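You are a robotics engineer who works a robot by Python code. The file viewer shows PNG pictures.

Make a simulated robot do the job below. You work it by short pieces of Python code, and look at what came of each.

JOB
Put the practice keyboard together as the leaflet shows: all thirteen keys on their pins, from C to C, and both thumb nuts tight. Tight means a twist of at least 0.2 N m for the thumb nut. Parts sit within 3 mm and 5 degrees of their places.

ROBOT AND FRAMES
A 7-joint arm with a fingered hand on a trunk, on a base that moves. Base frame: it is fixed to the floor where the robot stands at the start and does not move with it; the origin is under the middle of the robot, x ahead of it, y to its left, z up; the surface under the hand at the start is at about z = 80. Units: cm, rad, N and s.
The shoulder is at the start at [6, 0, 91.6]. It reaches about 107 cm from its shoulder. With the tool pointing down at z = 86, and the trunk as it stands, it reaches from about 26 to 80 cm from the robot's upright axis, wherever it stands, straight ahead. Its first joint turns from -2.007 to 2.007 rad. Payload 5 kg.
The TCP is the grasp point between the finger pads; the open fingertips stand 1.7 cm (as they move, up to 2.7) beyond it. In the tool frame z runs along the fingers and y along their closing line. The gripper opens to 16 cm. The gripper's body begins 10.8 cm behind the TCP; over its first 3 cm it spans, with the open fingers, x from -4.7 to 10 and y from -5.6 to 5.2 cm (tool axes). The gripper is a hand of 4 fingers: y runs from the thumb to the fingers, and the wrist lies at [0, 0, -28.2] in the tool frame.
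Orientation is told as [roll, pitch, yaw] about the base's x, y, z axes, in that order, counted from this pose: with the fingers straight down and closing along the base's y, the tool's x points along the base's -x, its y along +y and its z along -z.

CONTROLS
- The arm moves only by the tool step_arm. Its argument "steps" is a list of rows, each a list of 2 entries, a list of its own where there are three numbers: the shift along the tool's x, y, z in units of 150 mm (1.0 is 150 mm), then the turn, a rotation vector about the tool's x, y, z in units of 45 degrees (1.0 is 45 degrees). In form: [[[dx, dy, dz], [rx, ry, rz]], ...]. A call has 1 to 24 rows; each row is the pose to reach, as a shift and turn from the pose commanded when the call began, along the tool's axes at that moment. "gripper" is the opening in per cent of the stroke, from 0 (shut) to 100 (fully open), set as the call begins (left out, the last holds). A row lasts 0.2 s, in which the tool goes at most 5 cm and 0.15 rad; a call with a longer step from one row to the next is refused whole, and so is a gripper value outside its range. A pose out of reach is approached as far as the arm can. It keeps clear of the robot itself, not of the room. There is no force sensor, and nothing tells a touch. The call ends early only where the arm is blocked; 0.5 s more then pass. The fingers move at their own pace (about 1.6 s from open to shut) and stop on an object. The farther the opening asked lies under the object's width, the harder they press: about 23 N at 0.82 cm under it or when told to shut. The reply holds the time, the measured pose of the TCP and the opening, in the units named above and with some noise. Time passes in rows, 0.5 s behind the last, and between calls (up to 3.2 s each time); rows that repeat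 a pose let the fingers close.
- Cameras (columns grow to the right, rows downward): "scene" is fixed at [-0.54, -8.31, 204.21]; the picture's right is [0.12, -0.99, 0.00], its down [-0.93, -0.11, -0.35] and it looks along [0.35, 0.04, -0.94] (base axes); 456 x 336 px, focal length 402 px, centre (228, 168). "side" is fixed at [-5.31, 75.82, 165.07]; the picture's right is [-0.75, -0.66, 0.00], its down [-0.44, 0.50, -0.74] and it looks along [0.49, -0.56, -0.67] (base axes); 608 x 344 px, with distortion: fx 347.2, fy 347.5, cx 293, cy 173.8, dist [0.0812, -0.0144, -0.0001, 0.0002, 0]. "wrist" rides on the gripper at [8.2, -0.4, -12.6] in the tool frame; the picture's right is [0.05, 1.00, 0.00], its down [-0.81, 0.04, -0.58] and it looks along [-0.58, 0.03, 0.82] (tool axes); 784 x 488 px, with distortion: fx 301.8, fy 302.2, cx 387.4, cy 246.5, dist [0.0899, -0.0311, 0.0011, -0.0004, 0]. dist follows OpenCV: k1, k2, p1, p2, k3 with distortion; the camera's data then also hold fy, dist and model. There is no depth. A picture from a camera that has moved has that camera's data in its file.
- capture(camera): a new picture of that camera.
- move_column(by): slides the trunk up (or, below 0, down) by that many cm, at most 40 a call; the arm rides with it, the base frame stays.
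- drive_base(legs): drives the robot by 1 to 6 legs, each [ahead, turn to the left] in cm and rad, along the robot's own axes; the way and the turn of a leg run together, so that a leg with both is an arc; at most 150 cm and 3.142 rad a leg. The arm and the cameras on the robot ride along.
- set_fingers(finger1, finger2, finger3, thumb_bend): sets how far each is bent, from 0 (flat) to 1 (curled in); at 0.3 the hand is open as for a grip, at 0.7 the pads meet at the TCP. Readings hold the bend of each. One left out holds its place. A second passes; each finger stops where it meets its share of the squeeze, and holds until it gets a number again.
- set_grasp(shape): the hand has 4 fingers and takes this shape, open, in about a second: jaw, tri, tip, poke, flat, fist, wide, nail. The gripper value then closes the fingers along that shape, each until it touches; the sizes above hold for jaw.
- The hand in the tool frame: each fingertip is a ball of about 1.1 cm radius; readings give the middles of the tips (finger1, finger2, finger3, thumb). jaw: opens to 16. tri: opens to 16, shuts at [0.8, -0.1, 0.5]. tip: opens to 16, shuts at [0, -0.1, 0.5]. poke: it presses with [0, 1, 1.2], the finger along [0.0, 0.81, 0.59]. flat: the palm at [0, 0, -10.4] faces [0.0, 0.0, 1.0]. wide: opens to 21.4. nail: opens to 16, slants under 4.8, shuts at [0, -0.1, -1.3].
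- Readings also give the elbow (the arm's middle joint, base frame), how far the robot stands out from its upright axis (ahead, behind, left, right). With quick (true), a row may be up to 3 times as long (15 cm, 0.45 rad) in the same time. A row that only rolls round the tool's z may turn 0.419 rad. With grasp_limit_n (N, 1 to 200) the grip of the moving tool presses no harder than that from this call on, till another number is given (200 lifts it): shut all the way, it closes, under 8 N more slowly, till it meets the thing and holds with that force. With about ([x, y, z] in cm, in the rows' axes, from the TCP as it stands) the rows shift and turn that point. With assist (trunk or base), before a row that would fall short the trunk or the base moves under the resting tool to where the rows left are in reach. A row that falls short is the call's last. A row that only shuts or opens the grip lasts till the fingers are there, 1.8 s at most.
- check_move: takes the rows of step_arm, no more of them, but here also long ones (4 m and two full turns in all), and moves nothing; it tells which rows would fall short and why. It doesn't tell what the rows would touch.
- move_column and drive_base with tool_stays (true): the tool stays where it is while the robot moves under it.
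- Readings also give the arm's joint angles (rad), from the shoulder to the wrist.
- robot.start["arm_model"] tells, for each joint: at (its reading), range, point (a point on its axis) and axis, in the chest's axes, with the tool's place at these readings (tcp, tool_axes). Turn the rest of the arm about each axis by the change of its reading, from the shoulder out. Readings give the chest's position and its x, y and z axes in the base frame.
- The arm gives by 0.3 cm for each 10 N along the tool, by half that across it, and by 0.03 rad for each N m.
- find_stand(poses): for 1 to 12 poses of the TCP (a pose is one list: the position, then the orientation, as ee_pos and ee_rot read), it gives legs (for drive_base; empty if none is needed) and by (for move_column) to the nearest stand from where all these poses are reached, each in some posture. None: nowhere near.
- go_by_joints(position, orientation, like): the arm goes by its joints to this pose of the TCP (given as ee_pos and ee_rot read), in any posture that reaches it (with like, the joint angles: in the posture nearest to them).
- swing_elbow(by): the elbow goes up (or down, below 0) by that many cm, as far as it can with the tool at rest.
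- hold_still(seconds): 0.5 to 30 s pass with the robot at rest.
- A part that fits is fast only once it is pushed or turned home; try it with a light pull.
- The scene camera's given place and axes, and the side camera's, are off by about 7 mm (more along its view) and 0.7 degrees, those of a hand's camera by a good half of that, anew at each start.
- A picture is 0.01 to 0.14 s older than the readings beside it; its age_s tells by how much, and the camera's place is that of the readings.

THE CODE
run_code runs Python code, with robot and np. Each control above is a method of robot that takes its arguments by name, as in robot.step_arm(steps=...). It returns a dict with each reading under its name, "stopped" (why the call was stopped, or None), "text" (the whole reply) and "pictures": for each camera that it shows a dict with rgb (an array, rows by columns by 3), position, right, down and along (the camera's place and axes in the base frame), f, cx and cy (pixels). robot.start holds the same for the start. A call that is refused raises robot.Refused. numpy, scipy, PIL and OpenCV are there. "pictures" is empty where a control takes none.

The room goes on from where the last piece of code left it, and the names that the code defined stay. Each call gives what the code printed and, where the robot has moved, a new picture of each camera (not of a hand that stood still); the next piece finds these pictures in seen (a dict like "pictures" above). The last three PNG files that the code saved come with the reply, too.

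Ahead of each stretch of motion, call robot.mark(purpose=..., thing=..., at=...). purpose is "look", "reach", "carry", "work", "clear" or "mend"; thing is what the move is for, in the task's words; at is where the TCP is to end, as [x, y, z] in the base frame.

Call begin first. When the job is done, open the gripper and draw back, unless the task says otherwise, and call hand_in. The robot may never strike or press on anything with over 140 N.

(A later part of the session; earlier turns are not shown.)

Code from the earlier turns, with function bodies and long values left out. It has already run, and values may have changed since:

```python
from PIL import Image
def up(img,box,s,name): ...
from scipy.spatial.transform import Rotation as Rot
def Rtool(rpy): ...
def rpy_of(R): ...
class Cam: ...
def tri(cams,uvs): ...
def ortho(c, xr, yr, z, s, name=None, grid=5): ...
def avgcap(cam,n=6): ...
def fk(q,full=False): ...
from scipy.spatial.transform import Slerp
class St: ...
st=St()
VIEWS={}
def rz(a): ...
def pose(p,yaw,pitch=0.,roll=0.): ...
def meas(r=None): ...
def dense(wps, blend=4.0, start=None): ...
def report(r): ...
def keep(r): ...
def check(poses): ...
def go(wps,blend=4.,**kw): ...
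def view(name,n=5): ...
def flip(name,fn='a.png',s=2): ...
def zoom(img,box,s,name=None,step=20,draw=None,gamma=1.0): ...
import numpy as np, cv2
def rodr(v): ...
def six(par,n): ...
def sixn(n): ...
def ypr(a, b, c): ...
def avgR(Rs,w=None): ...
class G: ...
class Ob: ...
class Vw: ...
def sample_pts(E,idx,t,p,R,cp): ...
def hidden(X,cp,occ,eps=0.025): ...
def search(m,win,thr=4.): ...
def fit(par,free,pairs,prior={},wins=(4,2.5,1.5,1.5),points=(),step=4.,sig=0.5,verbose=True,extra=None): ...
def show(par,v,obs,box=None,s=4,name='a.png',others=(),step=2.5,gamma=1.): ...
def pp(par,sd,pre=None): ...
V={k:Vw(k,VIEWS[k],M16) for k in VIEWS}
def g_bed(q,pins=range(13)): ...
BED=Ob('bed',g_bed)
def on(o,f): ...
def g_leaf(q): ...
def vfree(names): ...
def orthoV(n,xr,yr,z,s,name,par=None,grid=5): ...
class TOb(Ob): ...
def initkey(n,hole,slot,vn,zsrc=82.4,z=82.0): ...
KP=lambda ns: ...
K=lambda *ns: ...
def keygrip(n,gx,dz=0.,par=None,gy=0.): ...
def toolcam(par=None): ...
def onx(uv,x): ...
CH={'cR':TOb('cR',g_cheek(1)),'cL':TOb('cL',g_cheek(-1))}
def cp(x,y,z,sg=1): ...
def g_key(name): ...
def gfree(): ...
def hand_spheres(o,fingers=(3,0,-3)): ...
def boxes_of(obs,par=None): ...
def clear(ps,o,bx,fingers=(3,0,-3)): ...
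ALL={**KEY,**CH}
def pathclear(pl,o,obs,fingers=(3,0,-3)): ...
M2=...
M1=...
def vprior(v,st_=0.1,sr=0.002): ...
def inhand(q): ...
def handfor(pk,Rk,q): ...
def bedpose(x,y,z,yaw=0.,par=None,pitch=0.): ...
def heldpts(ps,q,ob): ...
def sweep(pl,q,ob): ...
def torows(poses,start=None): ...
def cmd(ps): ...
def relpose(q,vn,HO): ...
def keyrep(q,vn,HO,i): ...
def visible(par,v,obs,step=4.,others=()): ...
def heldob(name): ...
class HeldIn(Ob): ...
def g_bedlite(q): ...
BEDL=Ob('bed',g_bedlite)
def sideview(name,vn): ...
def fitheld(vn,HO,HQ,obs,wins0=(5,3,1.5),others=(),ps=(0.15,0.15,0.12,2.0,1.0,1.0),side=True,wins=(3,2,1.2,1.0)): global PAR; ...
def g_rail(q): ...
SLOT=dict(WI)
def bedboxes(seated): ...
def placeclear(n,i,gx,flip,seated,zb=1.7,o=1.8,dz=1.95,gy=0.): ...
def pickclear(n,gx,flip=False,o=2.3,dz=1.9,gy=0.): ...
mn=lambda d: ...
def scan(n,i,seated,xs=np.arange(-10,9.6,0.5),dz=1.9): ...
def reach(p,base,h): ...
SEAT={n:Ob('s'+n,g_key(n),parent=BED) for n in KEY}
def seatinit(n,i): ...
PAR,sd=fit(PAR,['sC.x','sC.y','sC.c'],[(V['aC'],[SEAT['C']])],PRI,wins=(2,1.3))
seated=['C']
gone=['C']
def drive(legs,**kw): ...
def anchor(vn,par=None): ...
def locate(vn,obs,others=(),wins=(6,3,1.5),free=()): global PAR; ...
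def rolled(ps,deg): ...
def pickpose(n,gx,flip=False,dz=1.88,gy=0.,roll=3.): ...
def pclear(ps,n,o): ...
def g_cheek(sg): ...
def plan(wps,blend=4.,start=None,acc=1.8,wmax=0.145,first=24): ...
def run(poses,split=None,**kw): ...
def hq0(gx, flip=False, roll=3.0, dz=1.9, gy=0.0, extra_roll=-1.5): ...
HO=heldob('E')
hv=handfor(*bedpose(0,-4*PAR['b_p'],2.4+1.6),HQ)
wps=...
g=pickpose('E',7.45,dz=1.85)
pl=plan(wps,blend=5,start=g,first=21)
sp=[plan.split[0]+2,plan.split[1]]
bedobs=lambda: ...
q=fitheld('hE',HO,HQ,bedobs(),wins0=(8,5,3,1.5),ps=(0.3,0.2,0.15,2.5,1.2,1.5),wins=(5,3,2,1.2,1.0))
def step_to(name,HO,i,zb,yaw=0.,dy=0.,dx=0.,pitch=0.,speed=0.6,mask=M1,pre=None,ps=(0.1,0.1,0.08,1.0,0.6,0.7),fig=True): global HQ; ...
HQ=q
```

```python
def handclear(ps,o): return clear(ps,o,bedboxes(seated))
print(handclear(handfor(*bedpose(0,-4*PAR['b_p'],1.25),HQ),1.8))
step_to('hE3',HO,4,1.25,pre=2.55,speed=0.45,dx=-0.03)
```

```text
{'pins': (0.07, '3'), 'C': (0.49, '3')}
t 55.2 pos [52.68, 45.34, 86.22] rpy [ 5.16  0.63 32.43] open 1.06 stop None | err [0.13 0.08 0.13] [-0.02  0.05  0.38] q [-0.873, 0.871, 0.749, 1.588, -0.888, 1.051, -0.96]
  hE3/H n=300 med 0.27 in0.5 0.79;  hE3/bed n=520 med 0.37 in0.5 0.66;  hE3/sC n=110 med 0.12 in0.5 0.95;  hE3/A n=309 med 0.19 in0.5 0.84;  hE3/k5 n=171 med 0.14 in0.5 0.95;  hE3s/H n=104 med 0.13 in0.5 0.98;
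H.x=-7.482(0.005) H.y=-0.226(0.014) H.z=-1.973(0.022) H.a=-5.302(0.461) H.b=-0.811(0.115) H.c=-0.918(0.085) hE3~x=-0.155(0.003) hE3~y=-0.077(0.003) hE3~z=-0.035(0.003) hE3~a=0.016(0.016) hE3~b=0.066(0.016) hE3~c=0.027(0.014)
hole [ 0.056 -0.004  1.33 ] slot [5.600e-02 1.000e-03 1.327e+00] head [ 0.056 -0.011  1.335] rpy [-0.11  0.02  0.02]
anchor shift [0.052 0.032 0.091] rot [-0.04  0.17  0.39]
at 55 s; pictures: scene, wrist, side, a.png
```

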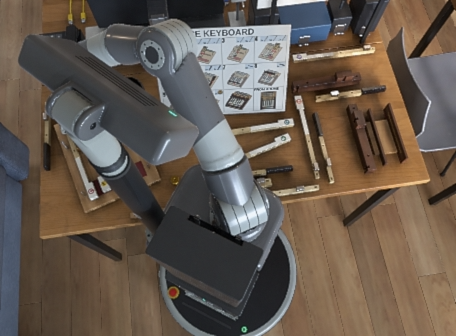

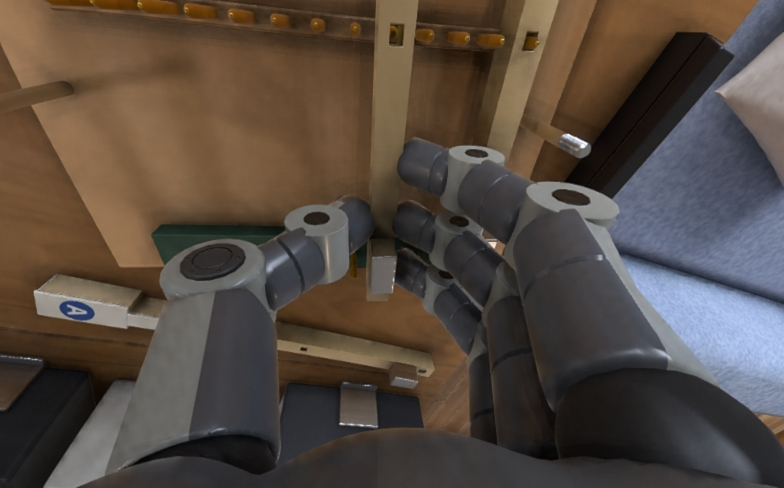

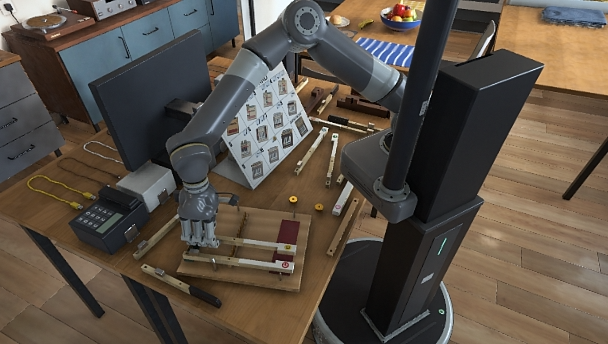

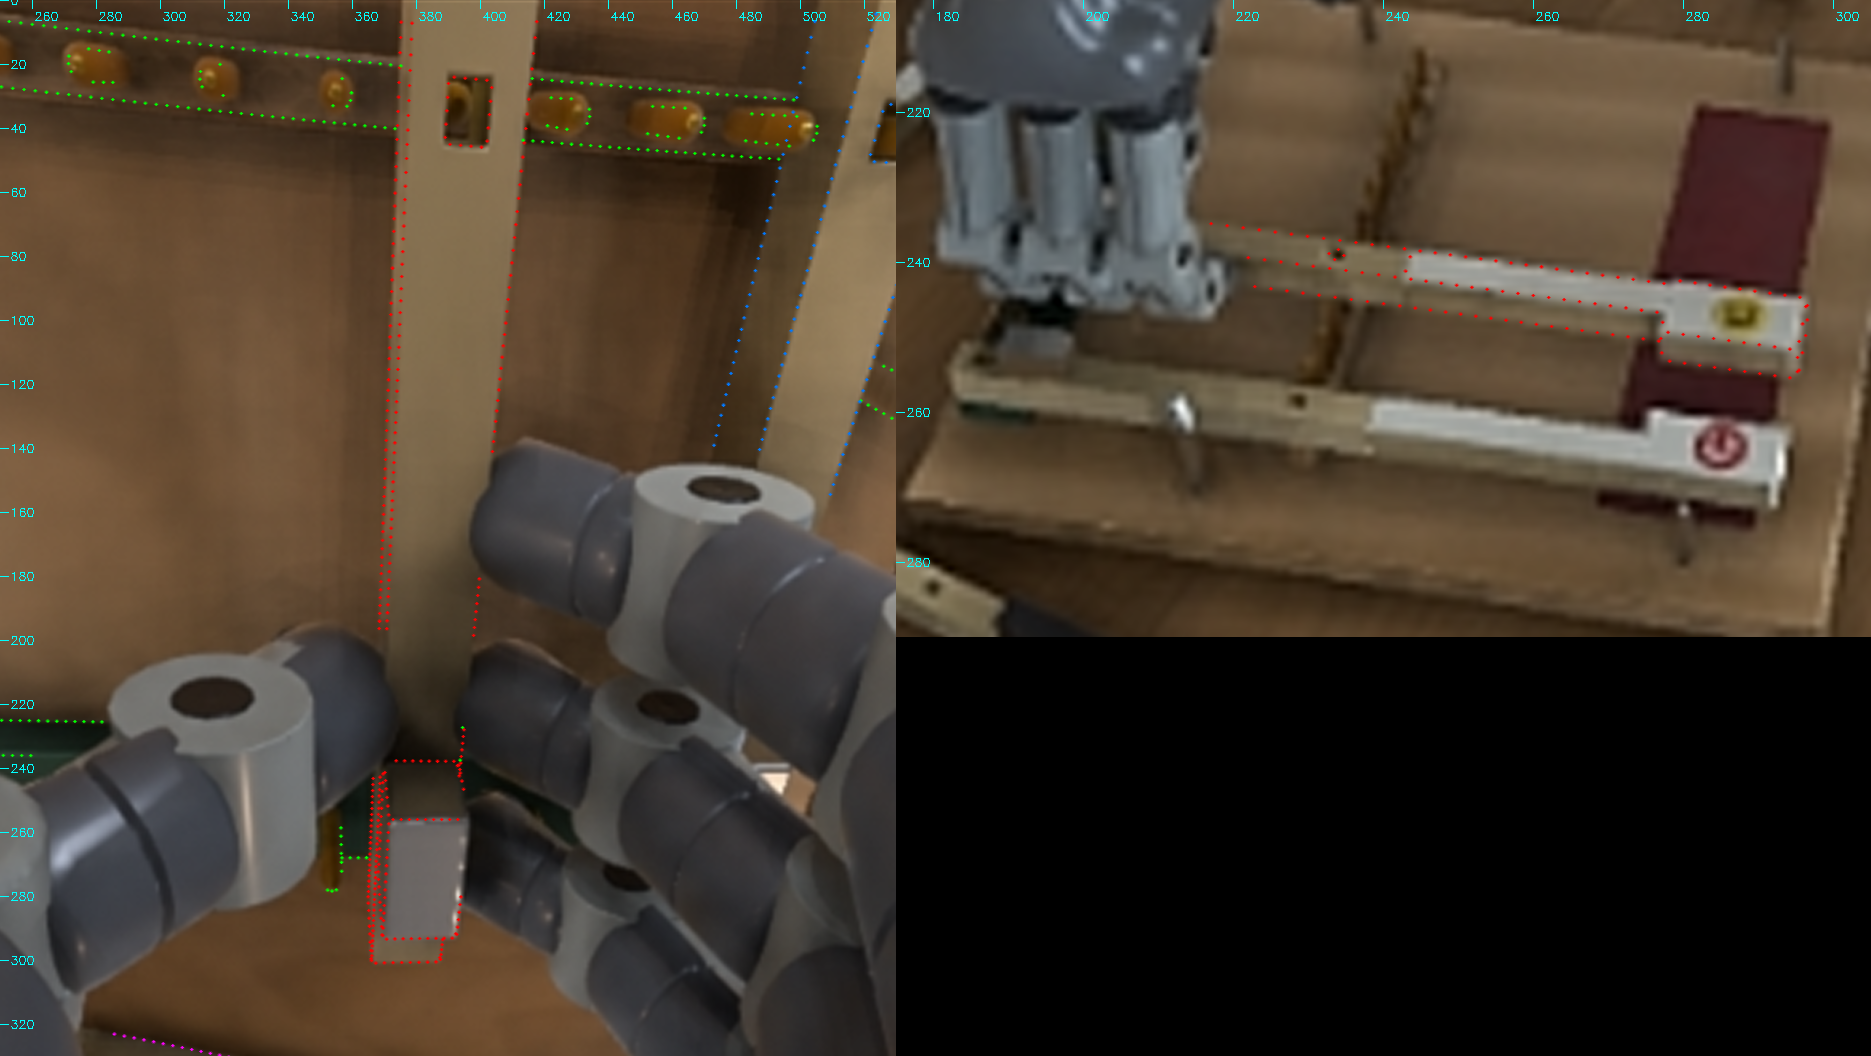

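```python
def sidecheck(names,fig='b.png',vn=None):
    global PAR
    p=avgcap('side',4);v=V['side_now']=Vw('side_now',p,None,'side')
    for n in names:
        o=SEAT[n];q=dict(PAR);pr={o.name+'.'+k:(PAR[o.name+'.'+k],s_) for k,s_ in (('z',0.6),('b',0.04))}
        q,sd=fit(q,list(pr),[(v,[o],[SEAT[m] for m in seated if m!=n])],pr,wins=(3,2,1.2,1.0),step=1.5,verbose=False)
        z=q[o.name+'.z'];b=q[o.name+'.b'];print(n,'height at head %.2f, balance %.2f, rear %.2f'%(z+15*b,z,z-11.7*b))
    show(PAR,v,[SEAT[n] for n in names],(170,200,320,300),9,fig,others=[SEAT[m] for m in seated if m not in names],step=3)
robot.mark(purpose='clear',thing='key E',at=list(map(float,st.p+[0,0,5])))
up_=(st.p+[0,0,5],st.R)
gD=pickpose('D',1.5,True,dz=7.5,gy=0.2)
pl=plan([up_,pose([56,15,93],22),pose([55.5,-15,92],15),gD],blend=5,first=22);print(plan.split);check(pl)
r=run([(st.p,st.R)]*2+pl[:3],gripper=13)
seated.append('E');seatinit('E',4)
robot.mark(purpose='reach',thing='key D',at=list(map(float,pickpose('D',1.5,True)[0])))
view('aE',4);V['aE']=Vw('aE',VIEWS['aE'],M2)
locate('aE',[BED,SEAT['C']]+K('A','k5'),[SEAT['E']],wins=(4,2,1.3))
def seatfit(vn,names,dof='xyzc'):
    global PAR
    fr=['s%s.%s'%(n,k) for n in names for k in dof];pr={k:(PAR[k],0.3 if k[-1] in 'xyz' else 0.02) for k in fr}
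    q,sd=fit(PAR,fr,[(V[vn],[SEAT[n] for n in names],[SEAT[m] for m in seated if m not in names])],pr,wins=(3,2,1.2),step=2.5)
    for n in names:
        g_=lambda k:q['s%s.%s'%(n,k)];y=g_('y')+SLOT[n]*q['b_p'];print(n,'x %.2f y %.2f z %.2f yaw %.2f -> head y %.2f, slot y %.2f'%(g_('x'),y,g_('z'),np.degrees(g_('c')),y-15*g_('c'),y+11.7*g_('c')))
        for k in 'xyc': PAR['s%s.%s'%(n,k)]=g_(k)
seatfit('aE',['C','E']);sidecheck(['C','E'])
show(PAR,V['aE'],[SEAT['E'],SEAT['C']],(250,0,560,300),4,'a.png')
```

```text
[20]
20 rows; check: every row is in reach
fingertips at the last pose, as now bent (base frame): [[51.6, -29.6, 87.0], [54.5, -28.9, 87.0], [57.4, -28.2, 87.1], [55.2, -31.8, 87.2]]
t 57.4 pos [53.2, 40.77, 91.26] rpy [ 4.3   0.57 30.83] open 2.02 stop None | err [ 0.07  0.14 -0.2 ] [-0.02 -0.15  0.  ] q [-0.75, 0.724, 0.813, 1.709, -0.845, 1.091, -0.99]
  aE/bed n=347 med 0.35 in0.5 0.63;  aE/sC n=71 med 0.19 in0.5 0.93;  aE/A n=139 med 0.16 in0.5 0.92;  aE/k5 n=84 med 0.14 in0.5 0.96;
aE~x=-0.116(0.007) aE~y=-0.068(0.007) aE~z=0.073(0.005) aE~a=0.160(0.030) aE~b=-0.140(0.028) aE~c=0.004(0.025)
anchor shift [-0.056  0.022 -0.077] rot [ 0.06 -0.29 -0.08]
  aE/sC n=114 med 0.09 in0.5 0.97;  aE/sE n=137 med 0.10 in0.5 0.99;
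C x -0.08 y -0.03 z 0.00 yaw 0.34 -> head y -0.12, slot y 0.04
E x 0.05 y -0.03 z 0.02 yaw 0.18 -> head y -0.08, slot y 0.00
C height at head -0.14, balance -0.04, rear 0.04
E height at head -0.13, balance -0.05, rear 0.01
at 57 s; pictures: scene, wrist, side, b.png, a.png
```

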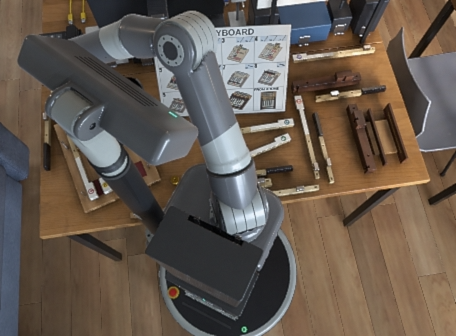

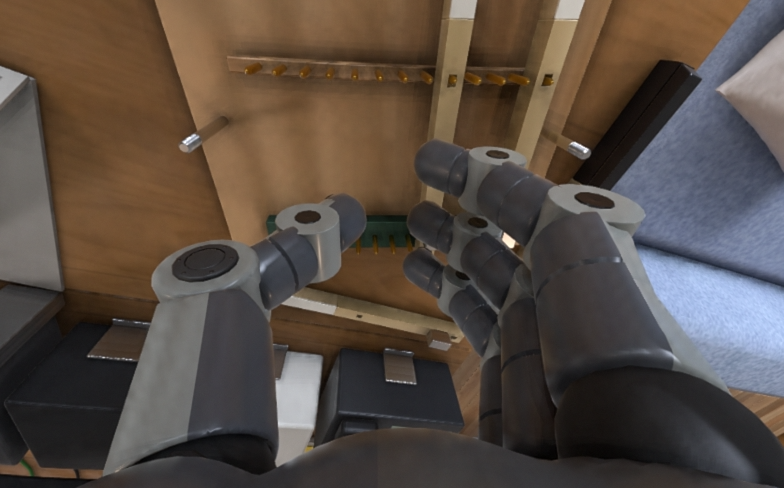

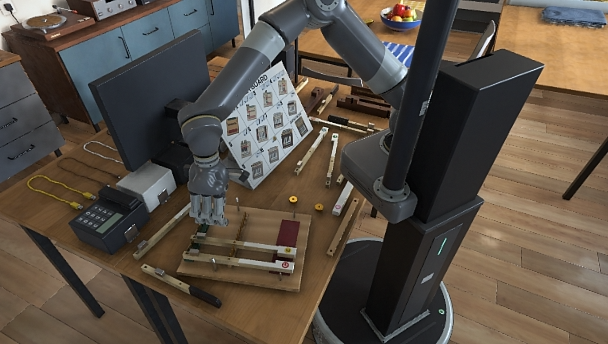

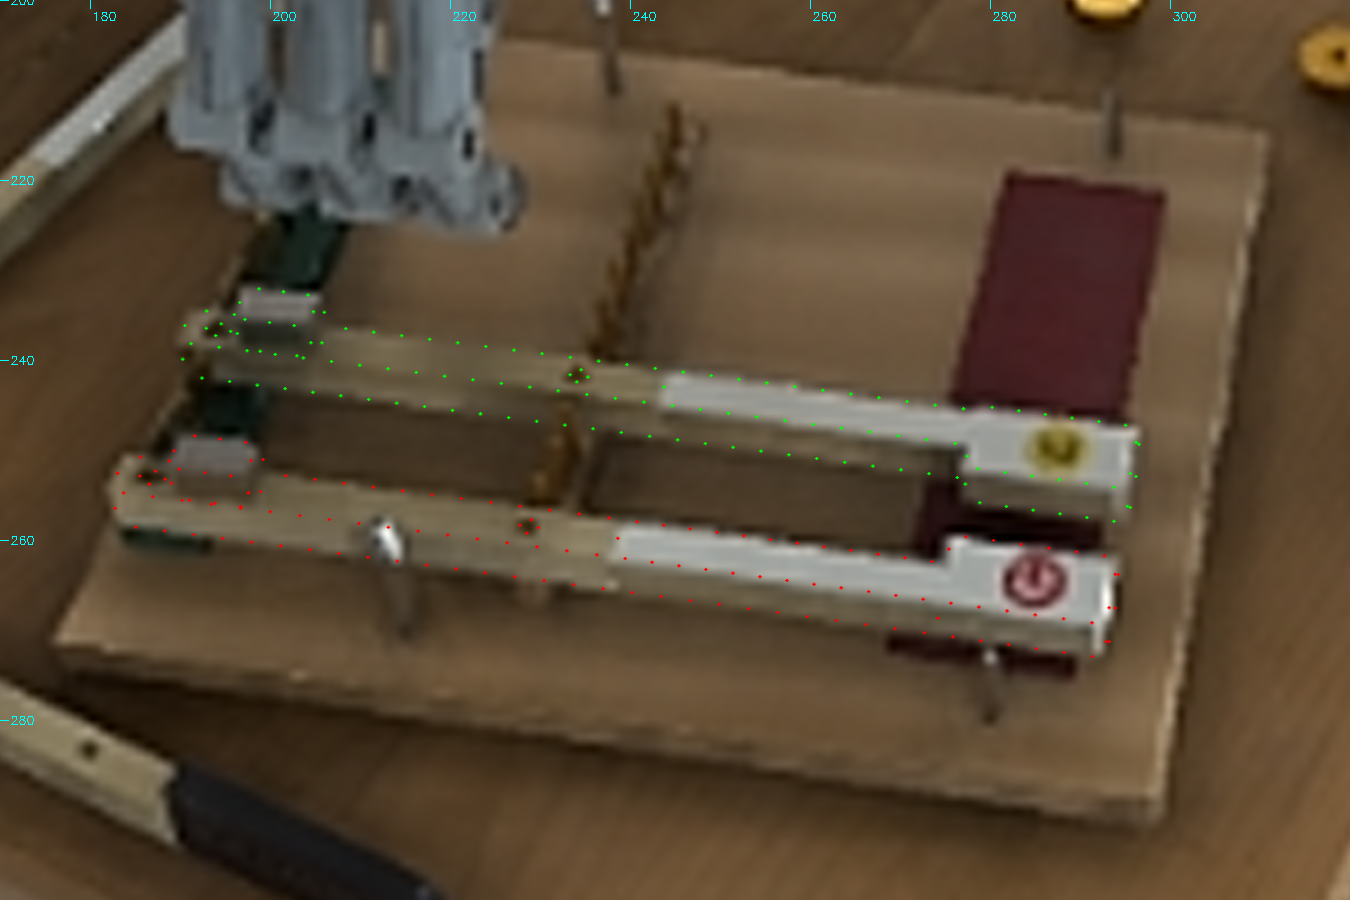

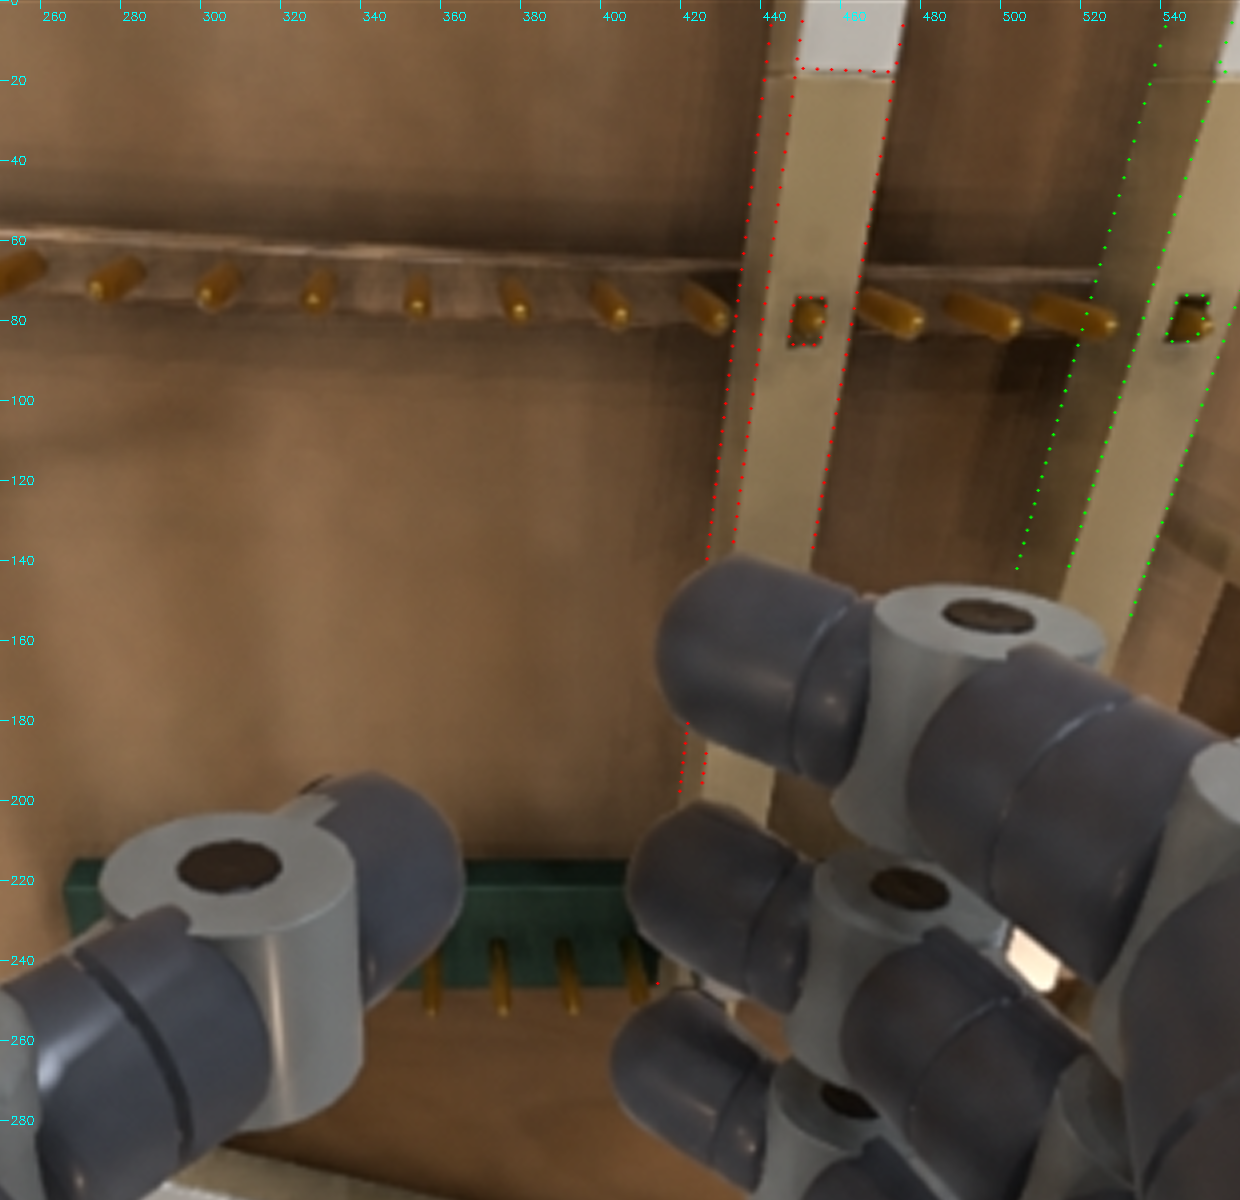

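```python
pl=plan([pose([56,15,92.5],24),pose([55.5,-15,91.5],16),gD],blend=6);r=run(pl)
view('pD',4);V['pD']=Vw('pD',VIEWS['pD'],M2)
locate('pD',K('D','k1','F','G','k4')+[CH['cR'],CH['cL']],free=['D','k1'])
for gy in(0.1,0.2,0.3):print(gy,pclear(pickpose('D',1.5,True,gy=gy,dz=1.88),'D',2.02),clear(pickpose('D',1.5,True,gy=gy,dz=1.88),2.02,boxes_of(K('D'))))
show(PAR,V['pD'],K('D','k1','F','G'),(150,0,640,320),3.2,'a.png')
```

```text
t 61.4 pos [54.94, -30.09, 87.75] rpy [ 3.09  0.46 14.73] open 2.02 stop None | err [0.02 0.04 0.27] [-0.03  0.47 -0.11] q [0.833, 0.353, 0.6, 2.29, -0.476, 0.724, -2.374]
  pD/D n=284 med 0.25 in0.5 0.68;  pD/k1 n=180 med 0.15 in0.5 0.85;  pD/F n=63 med 0.13 in0.5 0.76;  pD/G n=66 med 0.29 in0.5 0.73;  pD/k4 n=101 med 0.23 in0.5 0.80;  pD/cR n=122 med 0.16 in0.5 0.74;  pD/cL n=94 med 0.23 in0.5 0.81;
moved {'D.x': -0.02, 'D.y': -0.02, 'D.c': -0.12, 'k1.x': -0.04, 'k1.y': -0.02, 'k1.c': -0.05}
pD~x=-0.061(0.010) pD~y=-0.113(0.012) pD~z=0.040(0.007) pD~a=0.127(0.029) pD~b=0.150(0.024) pD~c=-0.087(0.023)
anchor shift [-0.031 -0.175  0.314] rot [ 0.07  0.61 -0.27]
0.1 {'k1': (-0.34, 'T')} {'D': (0.3, '2')}
0.2 {'k1': (-0.42, 'T')} {'D': (0.2, '2')}
0.3 {'k1': (-0.5, 'T')} {'D': (0.1, '3')}
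at 61 s; pictures: scene, wrist, side, a.png
```

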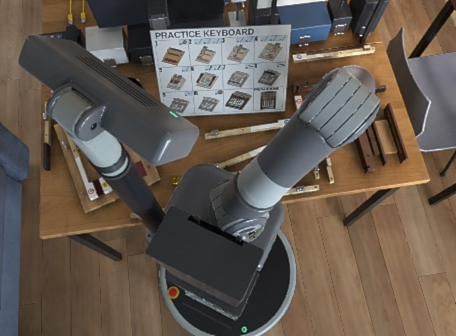

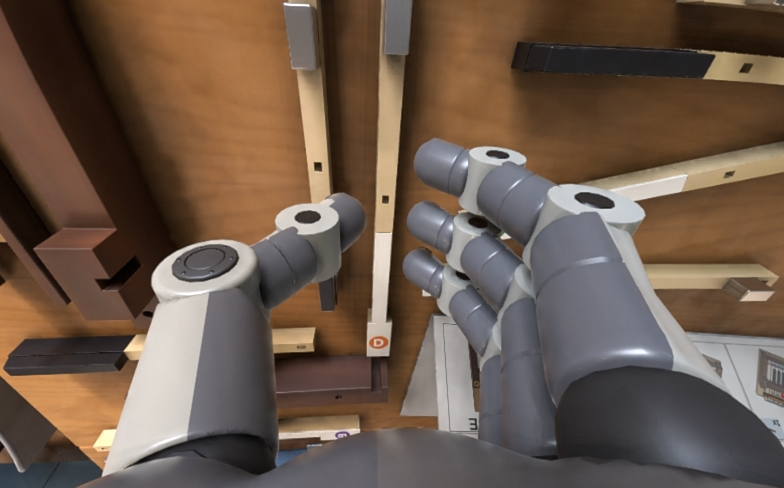

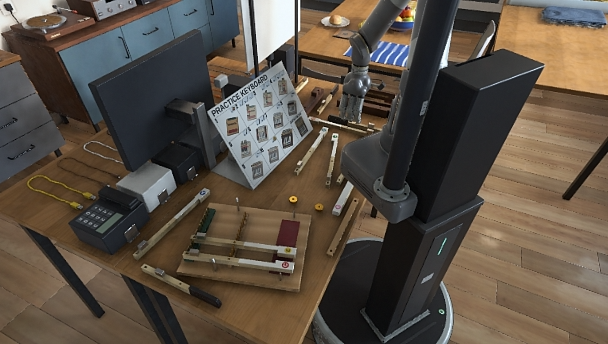

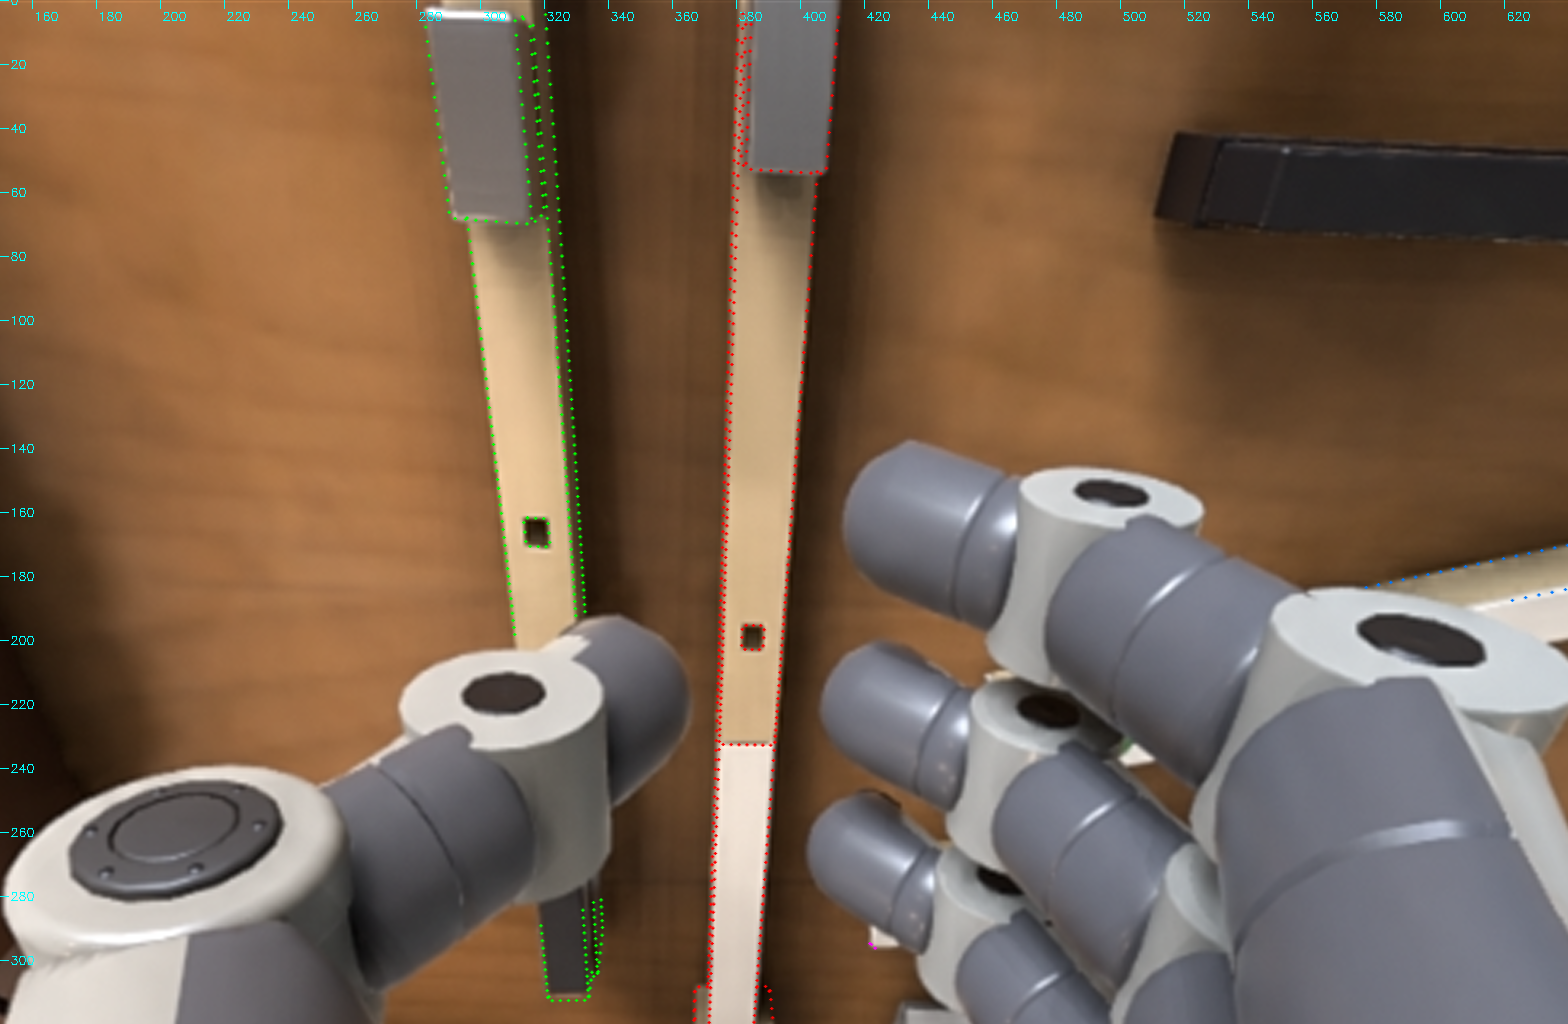

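```python
for roll in(3,1.5):
  for gy in(-0.2,-0.28,-0.35):print(roll,gy,pclear(pickpose('D',1.5,True,gy=gy,dz=1.9,roll=roll),'D',2.02),clear(pickpose('D',1.5,True,gy=gy,dz=1.9,roll=roll),2.02,boxes_of(K('D'))))
g=pickpose('D',1.5,True,gy=-0.29,dz=1.8,roll=2.5)
r=run(plan([(g[0]+[0,0,2.5],g[1]),(*g,1.0)],blend=0.5))
view('gD',3);V['gD']=Vw('gD',VIEWS['gD'],M2)
locate('gD',K('D','k1','F','G','k2')+[CH['cR']],wins=(4,2,1.3),free=['D','k1']);print('hand-target',np.round(st.p-g[0],2),st.p[2]-PAR['tz'])
show(PAR,V['gD'],K('D','k1','F','G'),(150,0,640,320),3.2,'a.png')
```

```text
3 -0.2 {'k1': (-0.07, 'T')} {'D': (0.14, 'T')}
3 -0.28 {'k1': (0.0, 'T')} {'D': (0.06, 'T')}
3 -0.35 {'k1': (0.07, 'T')} {'D': (-0.01, 'T')}
1.5 -0.2 {'k1': (-0.02, 'T')} {'D': (0.16, 'T')}
1.5 -0.28 {'k1': (0.05, 'T')} {'D': (0.08, 'T')}
1.5 -0.35 {'k1': (0.11, 'T')} {'D': (0.01, 'T')}
t 63.0 pos [54.88, -29.63, 81.92] rpy [ 1.89 -0.34 15.01] open 2.08 stop None | err [0.11 0.04 0.14] [-0.5  -0.49  0.29] q [0.707, 0.476, 0.478, 2.328, -0.581, 0.517, -2.169]
  gD/D n=325 med 0.14 in0.5 0.94;  gD/k1 n=223 med 0.16 in0.5 0.83;  gD/F n=46 med 0.22 in0.5 0.65;  gD/G n=66 med 0.34 in0.5 0.70;  gD/k2 n=132 med 0.51 in0.5 0.49;  gD/cR n=68 med 0.58 in0.5 0.47;
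moved {'D.x': 0.05, 'D.y': 0.01, 'D.c': 0.03, 'k1.x': 0.06, 'k1.y': 0.01, 'k1.c': 0.04}
gD~x=-0.008(0.008) gD~y=0.010(0.013) gD~z=0.064(0.009) gD~a=0.103(0.027) gD~b=0.044(0.047) gD~c=-0.386(0.031)
anchor shift [0.138 0.022 0.155] rot [-0.49 -0.4  -0.12]
hand-target [0.14 0.02 0.16] 1.9550058543299969
at 63 s; pictures: scene, wrist, side, a.png
```

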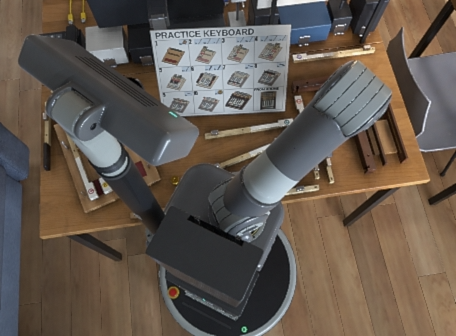

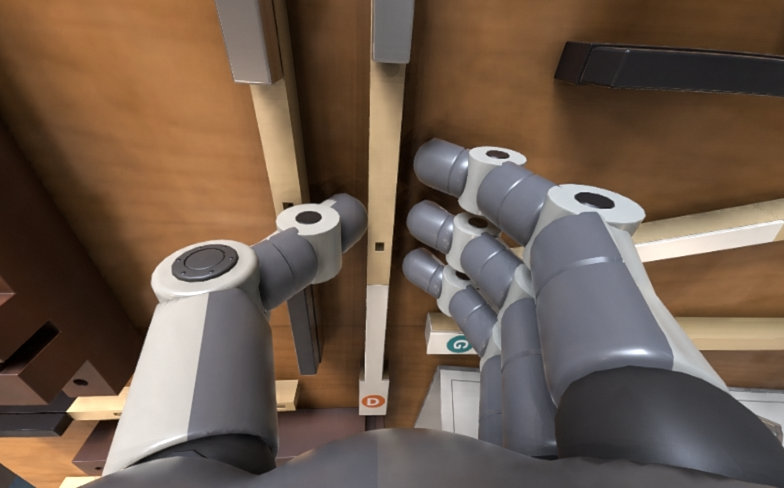

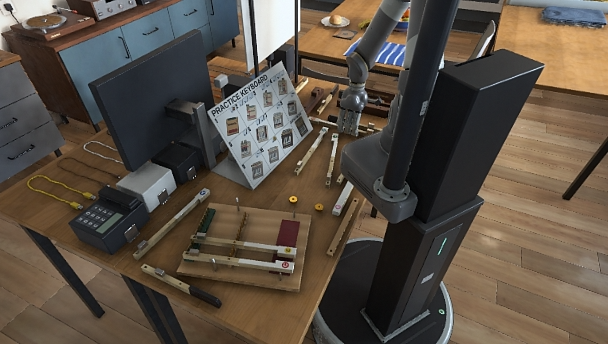

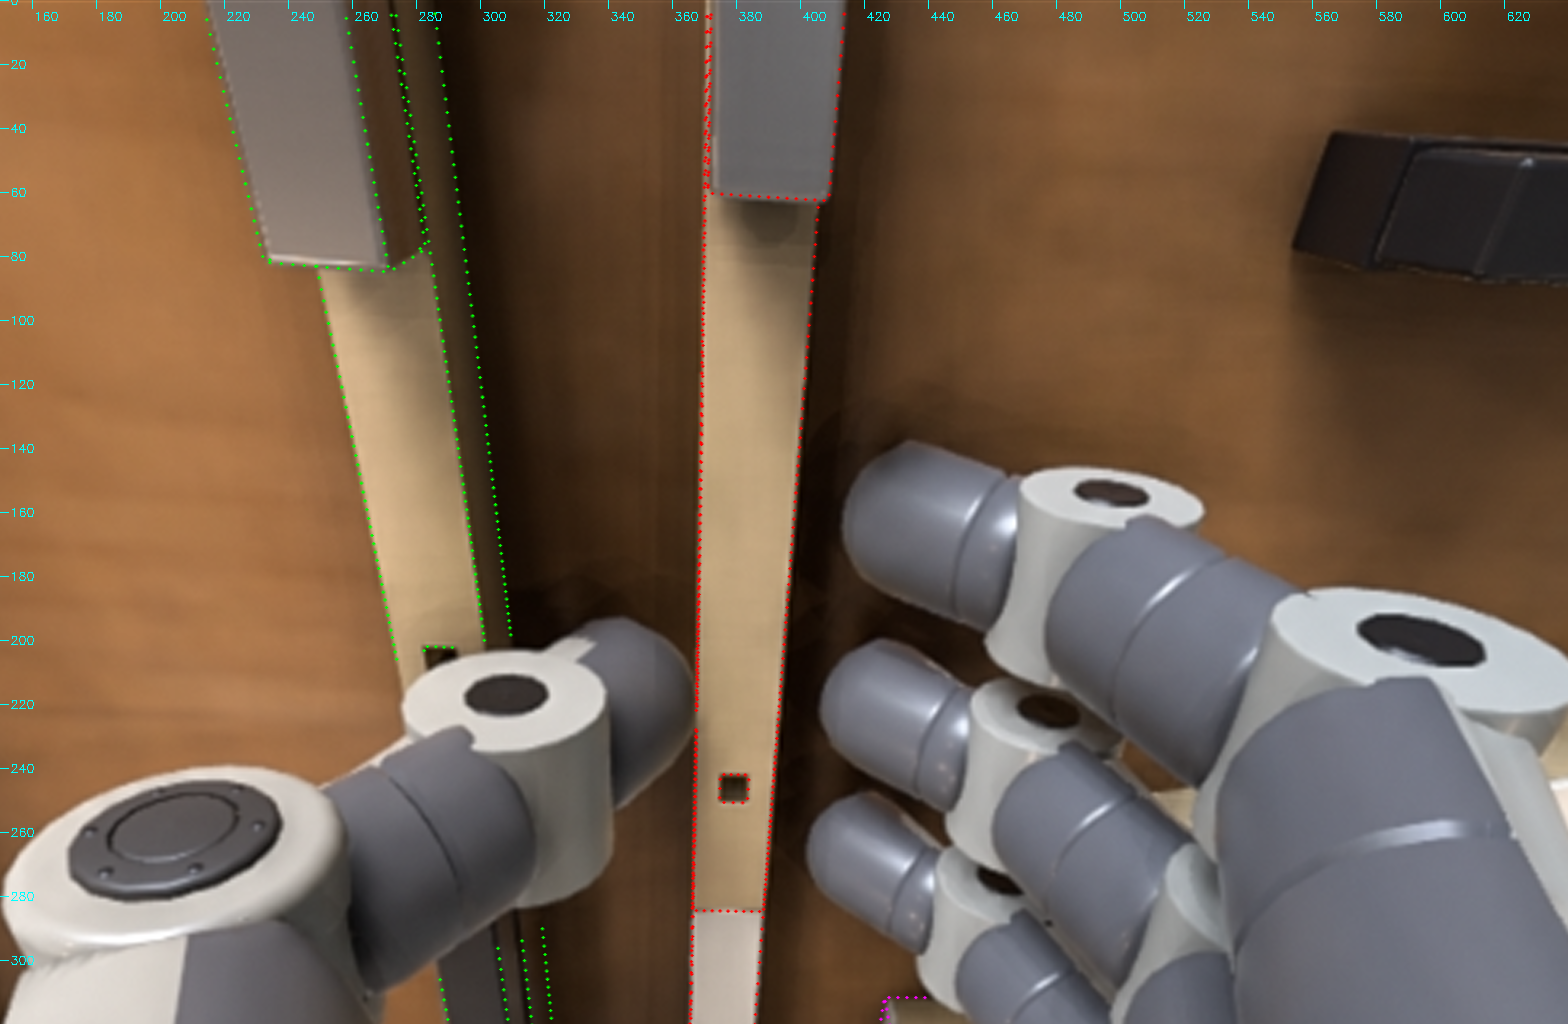

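```python
def slot_y(i): return -i*PAR['b_p']
HO=heldob('D');HQ=hq0(1.5,True,roll=2.0,dz=1.95,extra_roll=-2.5)
hv=handfor(*bedpose(0,slot_y(2),2.4+1.3),HQ);print(np.degrees(rpy_of(hv[1])))
g=(st.p,st.R)
wps=[(g[0]+[0,0,7],g[1]),pose([55,-27,91],-25),pose([55,-5,91],-75),pose([53,25,92],-110),(hv[0]+[0,0,3.5],hv[1]),(*hv,2.0)]
pl=plan(wps,blend=4,first=22);print(plan.split);r=check(pl);sweep(pl,HQ,HO)
def carry(pl,thing,at,nh=2,**kw):
    sp=list(plan.split);sp[0]+=nh
    robot.mark(purpose='carry',thing=thing,at=list(map(float,at)))
    return run([(st.p,st.R)]*nh+pl,split=sp,gripper=0,**kw)
def hover(name,i,mask=M1,box=(100,0,620,430)):
    global HQ
    view(name,5);V[name]=Vw(name,VIEWS[name],mask)
    HQ=fitheld(name,HO,HQ,bedobs(),wins0=(8,5,3,1.5),ps=(0.3,0.2,0.15,2.5,1.2,1.5),wins=(5,3,2,1.2,1.0));keyrep(HQ,name,HO,i);anchor(name)
    show(HQ,V[name],[HO]+bedobs(),box,2.9,'a.png');show(HQ,V[name+'s'],[HeldIn(HO,name)],(170,200,320,300),9,'b.png',step=2)
if 'every row' in r['text']:
    carry(pl,'key D',hv[0]-[0,0,2.2]);gone.append('D');hover('hD',2)
```

```text
[ 4.50000000e+00 -1.27222187e-14 -1.48575919e+02]
[14, 15]
29 rows; check: every row is in reach
fingertips at the last pose, as now bent (base frame): [[49.2, 44.2, 88.3], [46.7, 42.6, 88.3], [44.1, 41.0, 88.2], [44.4, 46.2, 88.3]]
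held part/hand to leaflet 3.5, to shoulder axis 22.9
t 67.1 pos [54.66, -3.49, 90.92] rpy [-6.000e-02  2.300e-01 -7.586e+01] open 0.9 stop None | err [-0.22  0.01 -0.14] [0.21 0.11 0.53] q [0.176, 0.084, 0.696, 2.498, -0.262, 0.679, -0.175]
t 70.6 pos [46.03, 44.59, 88.79] rpy [   4.3    -0.17 -148.28] open 0.9 stop None | err [-0.08  0.29  0.14] [0.08 0.25 0.29] q [-1.197, 0.705, 0.482, 1.641, -0.752, 1.121, 2.232]
  hD/H n=418 med 0.20 in0.5 0.80;  hD/bed n=315 med 0.25 in0.5 0.74;  hD/sC n=317 med 0.25 in0.5 0.76;  hD/sE n=246 med 0.18 in0.5 0.88;  hD/k5 n=213 med 0.18 in0.5 0.90;  hDs/H n=128 med 0.30 in0.5 0.79;
H.x=1.400(0.007) H.y=-0.289(0.010) H.z=-1.836(0.010) H.a=4.481(0.279) H.b=-0.272(0.037) H.c=179.228(0.035) hD~x=0.019(0.006) hD~y=-0.087(0.005) hD~z=-0.030(0.005) hD~a=0.029(0.024) hD~b=-0.068(0.021) hD~c=0.047(0.015)
hole [0.113 0.287 3.961] slot [0.112 0.193 4.013] head [0.113 0.427 3.883] rpy [ 0.2  -0.26 -0.46]
anchor shift [-0.079  0.159  0.129] rot [0.15 0.18 0.29]
at 71 s; pictures: scene, wrist, side, a.png, b.png
```

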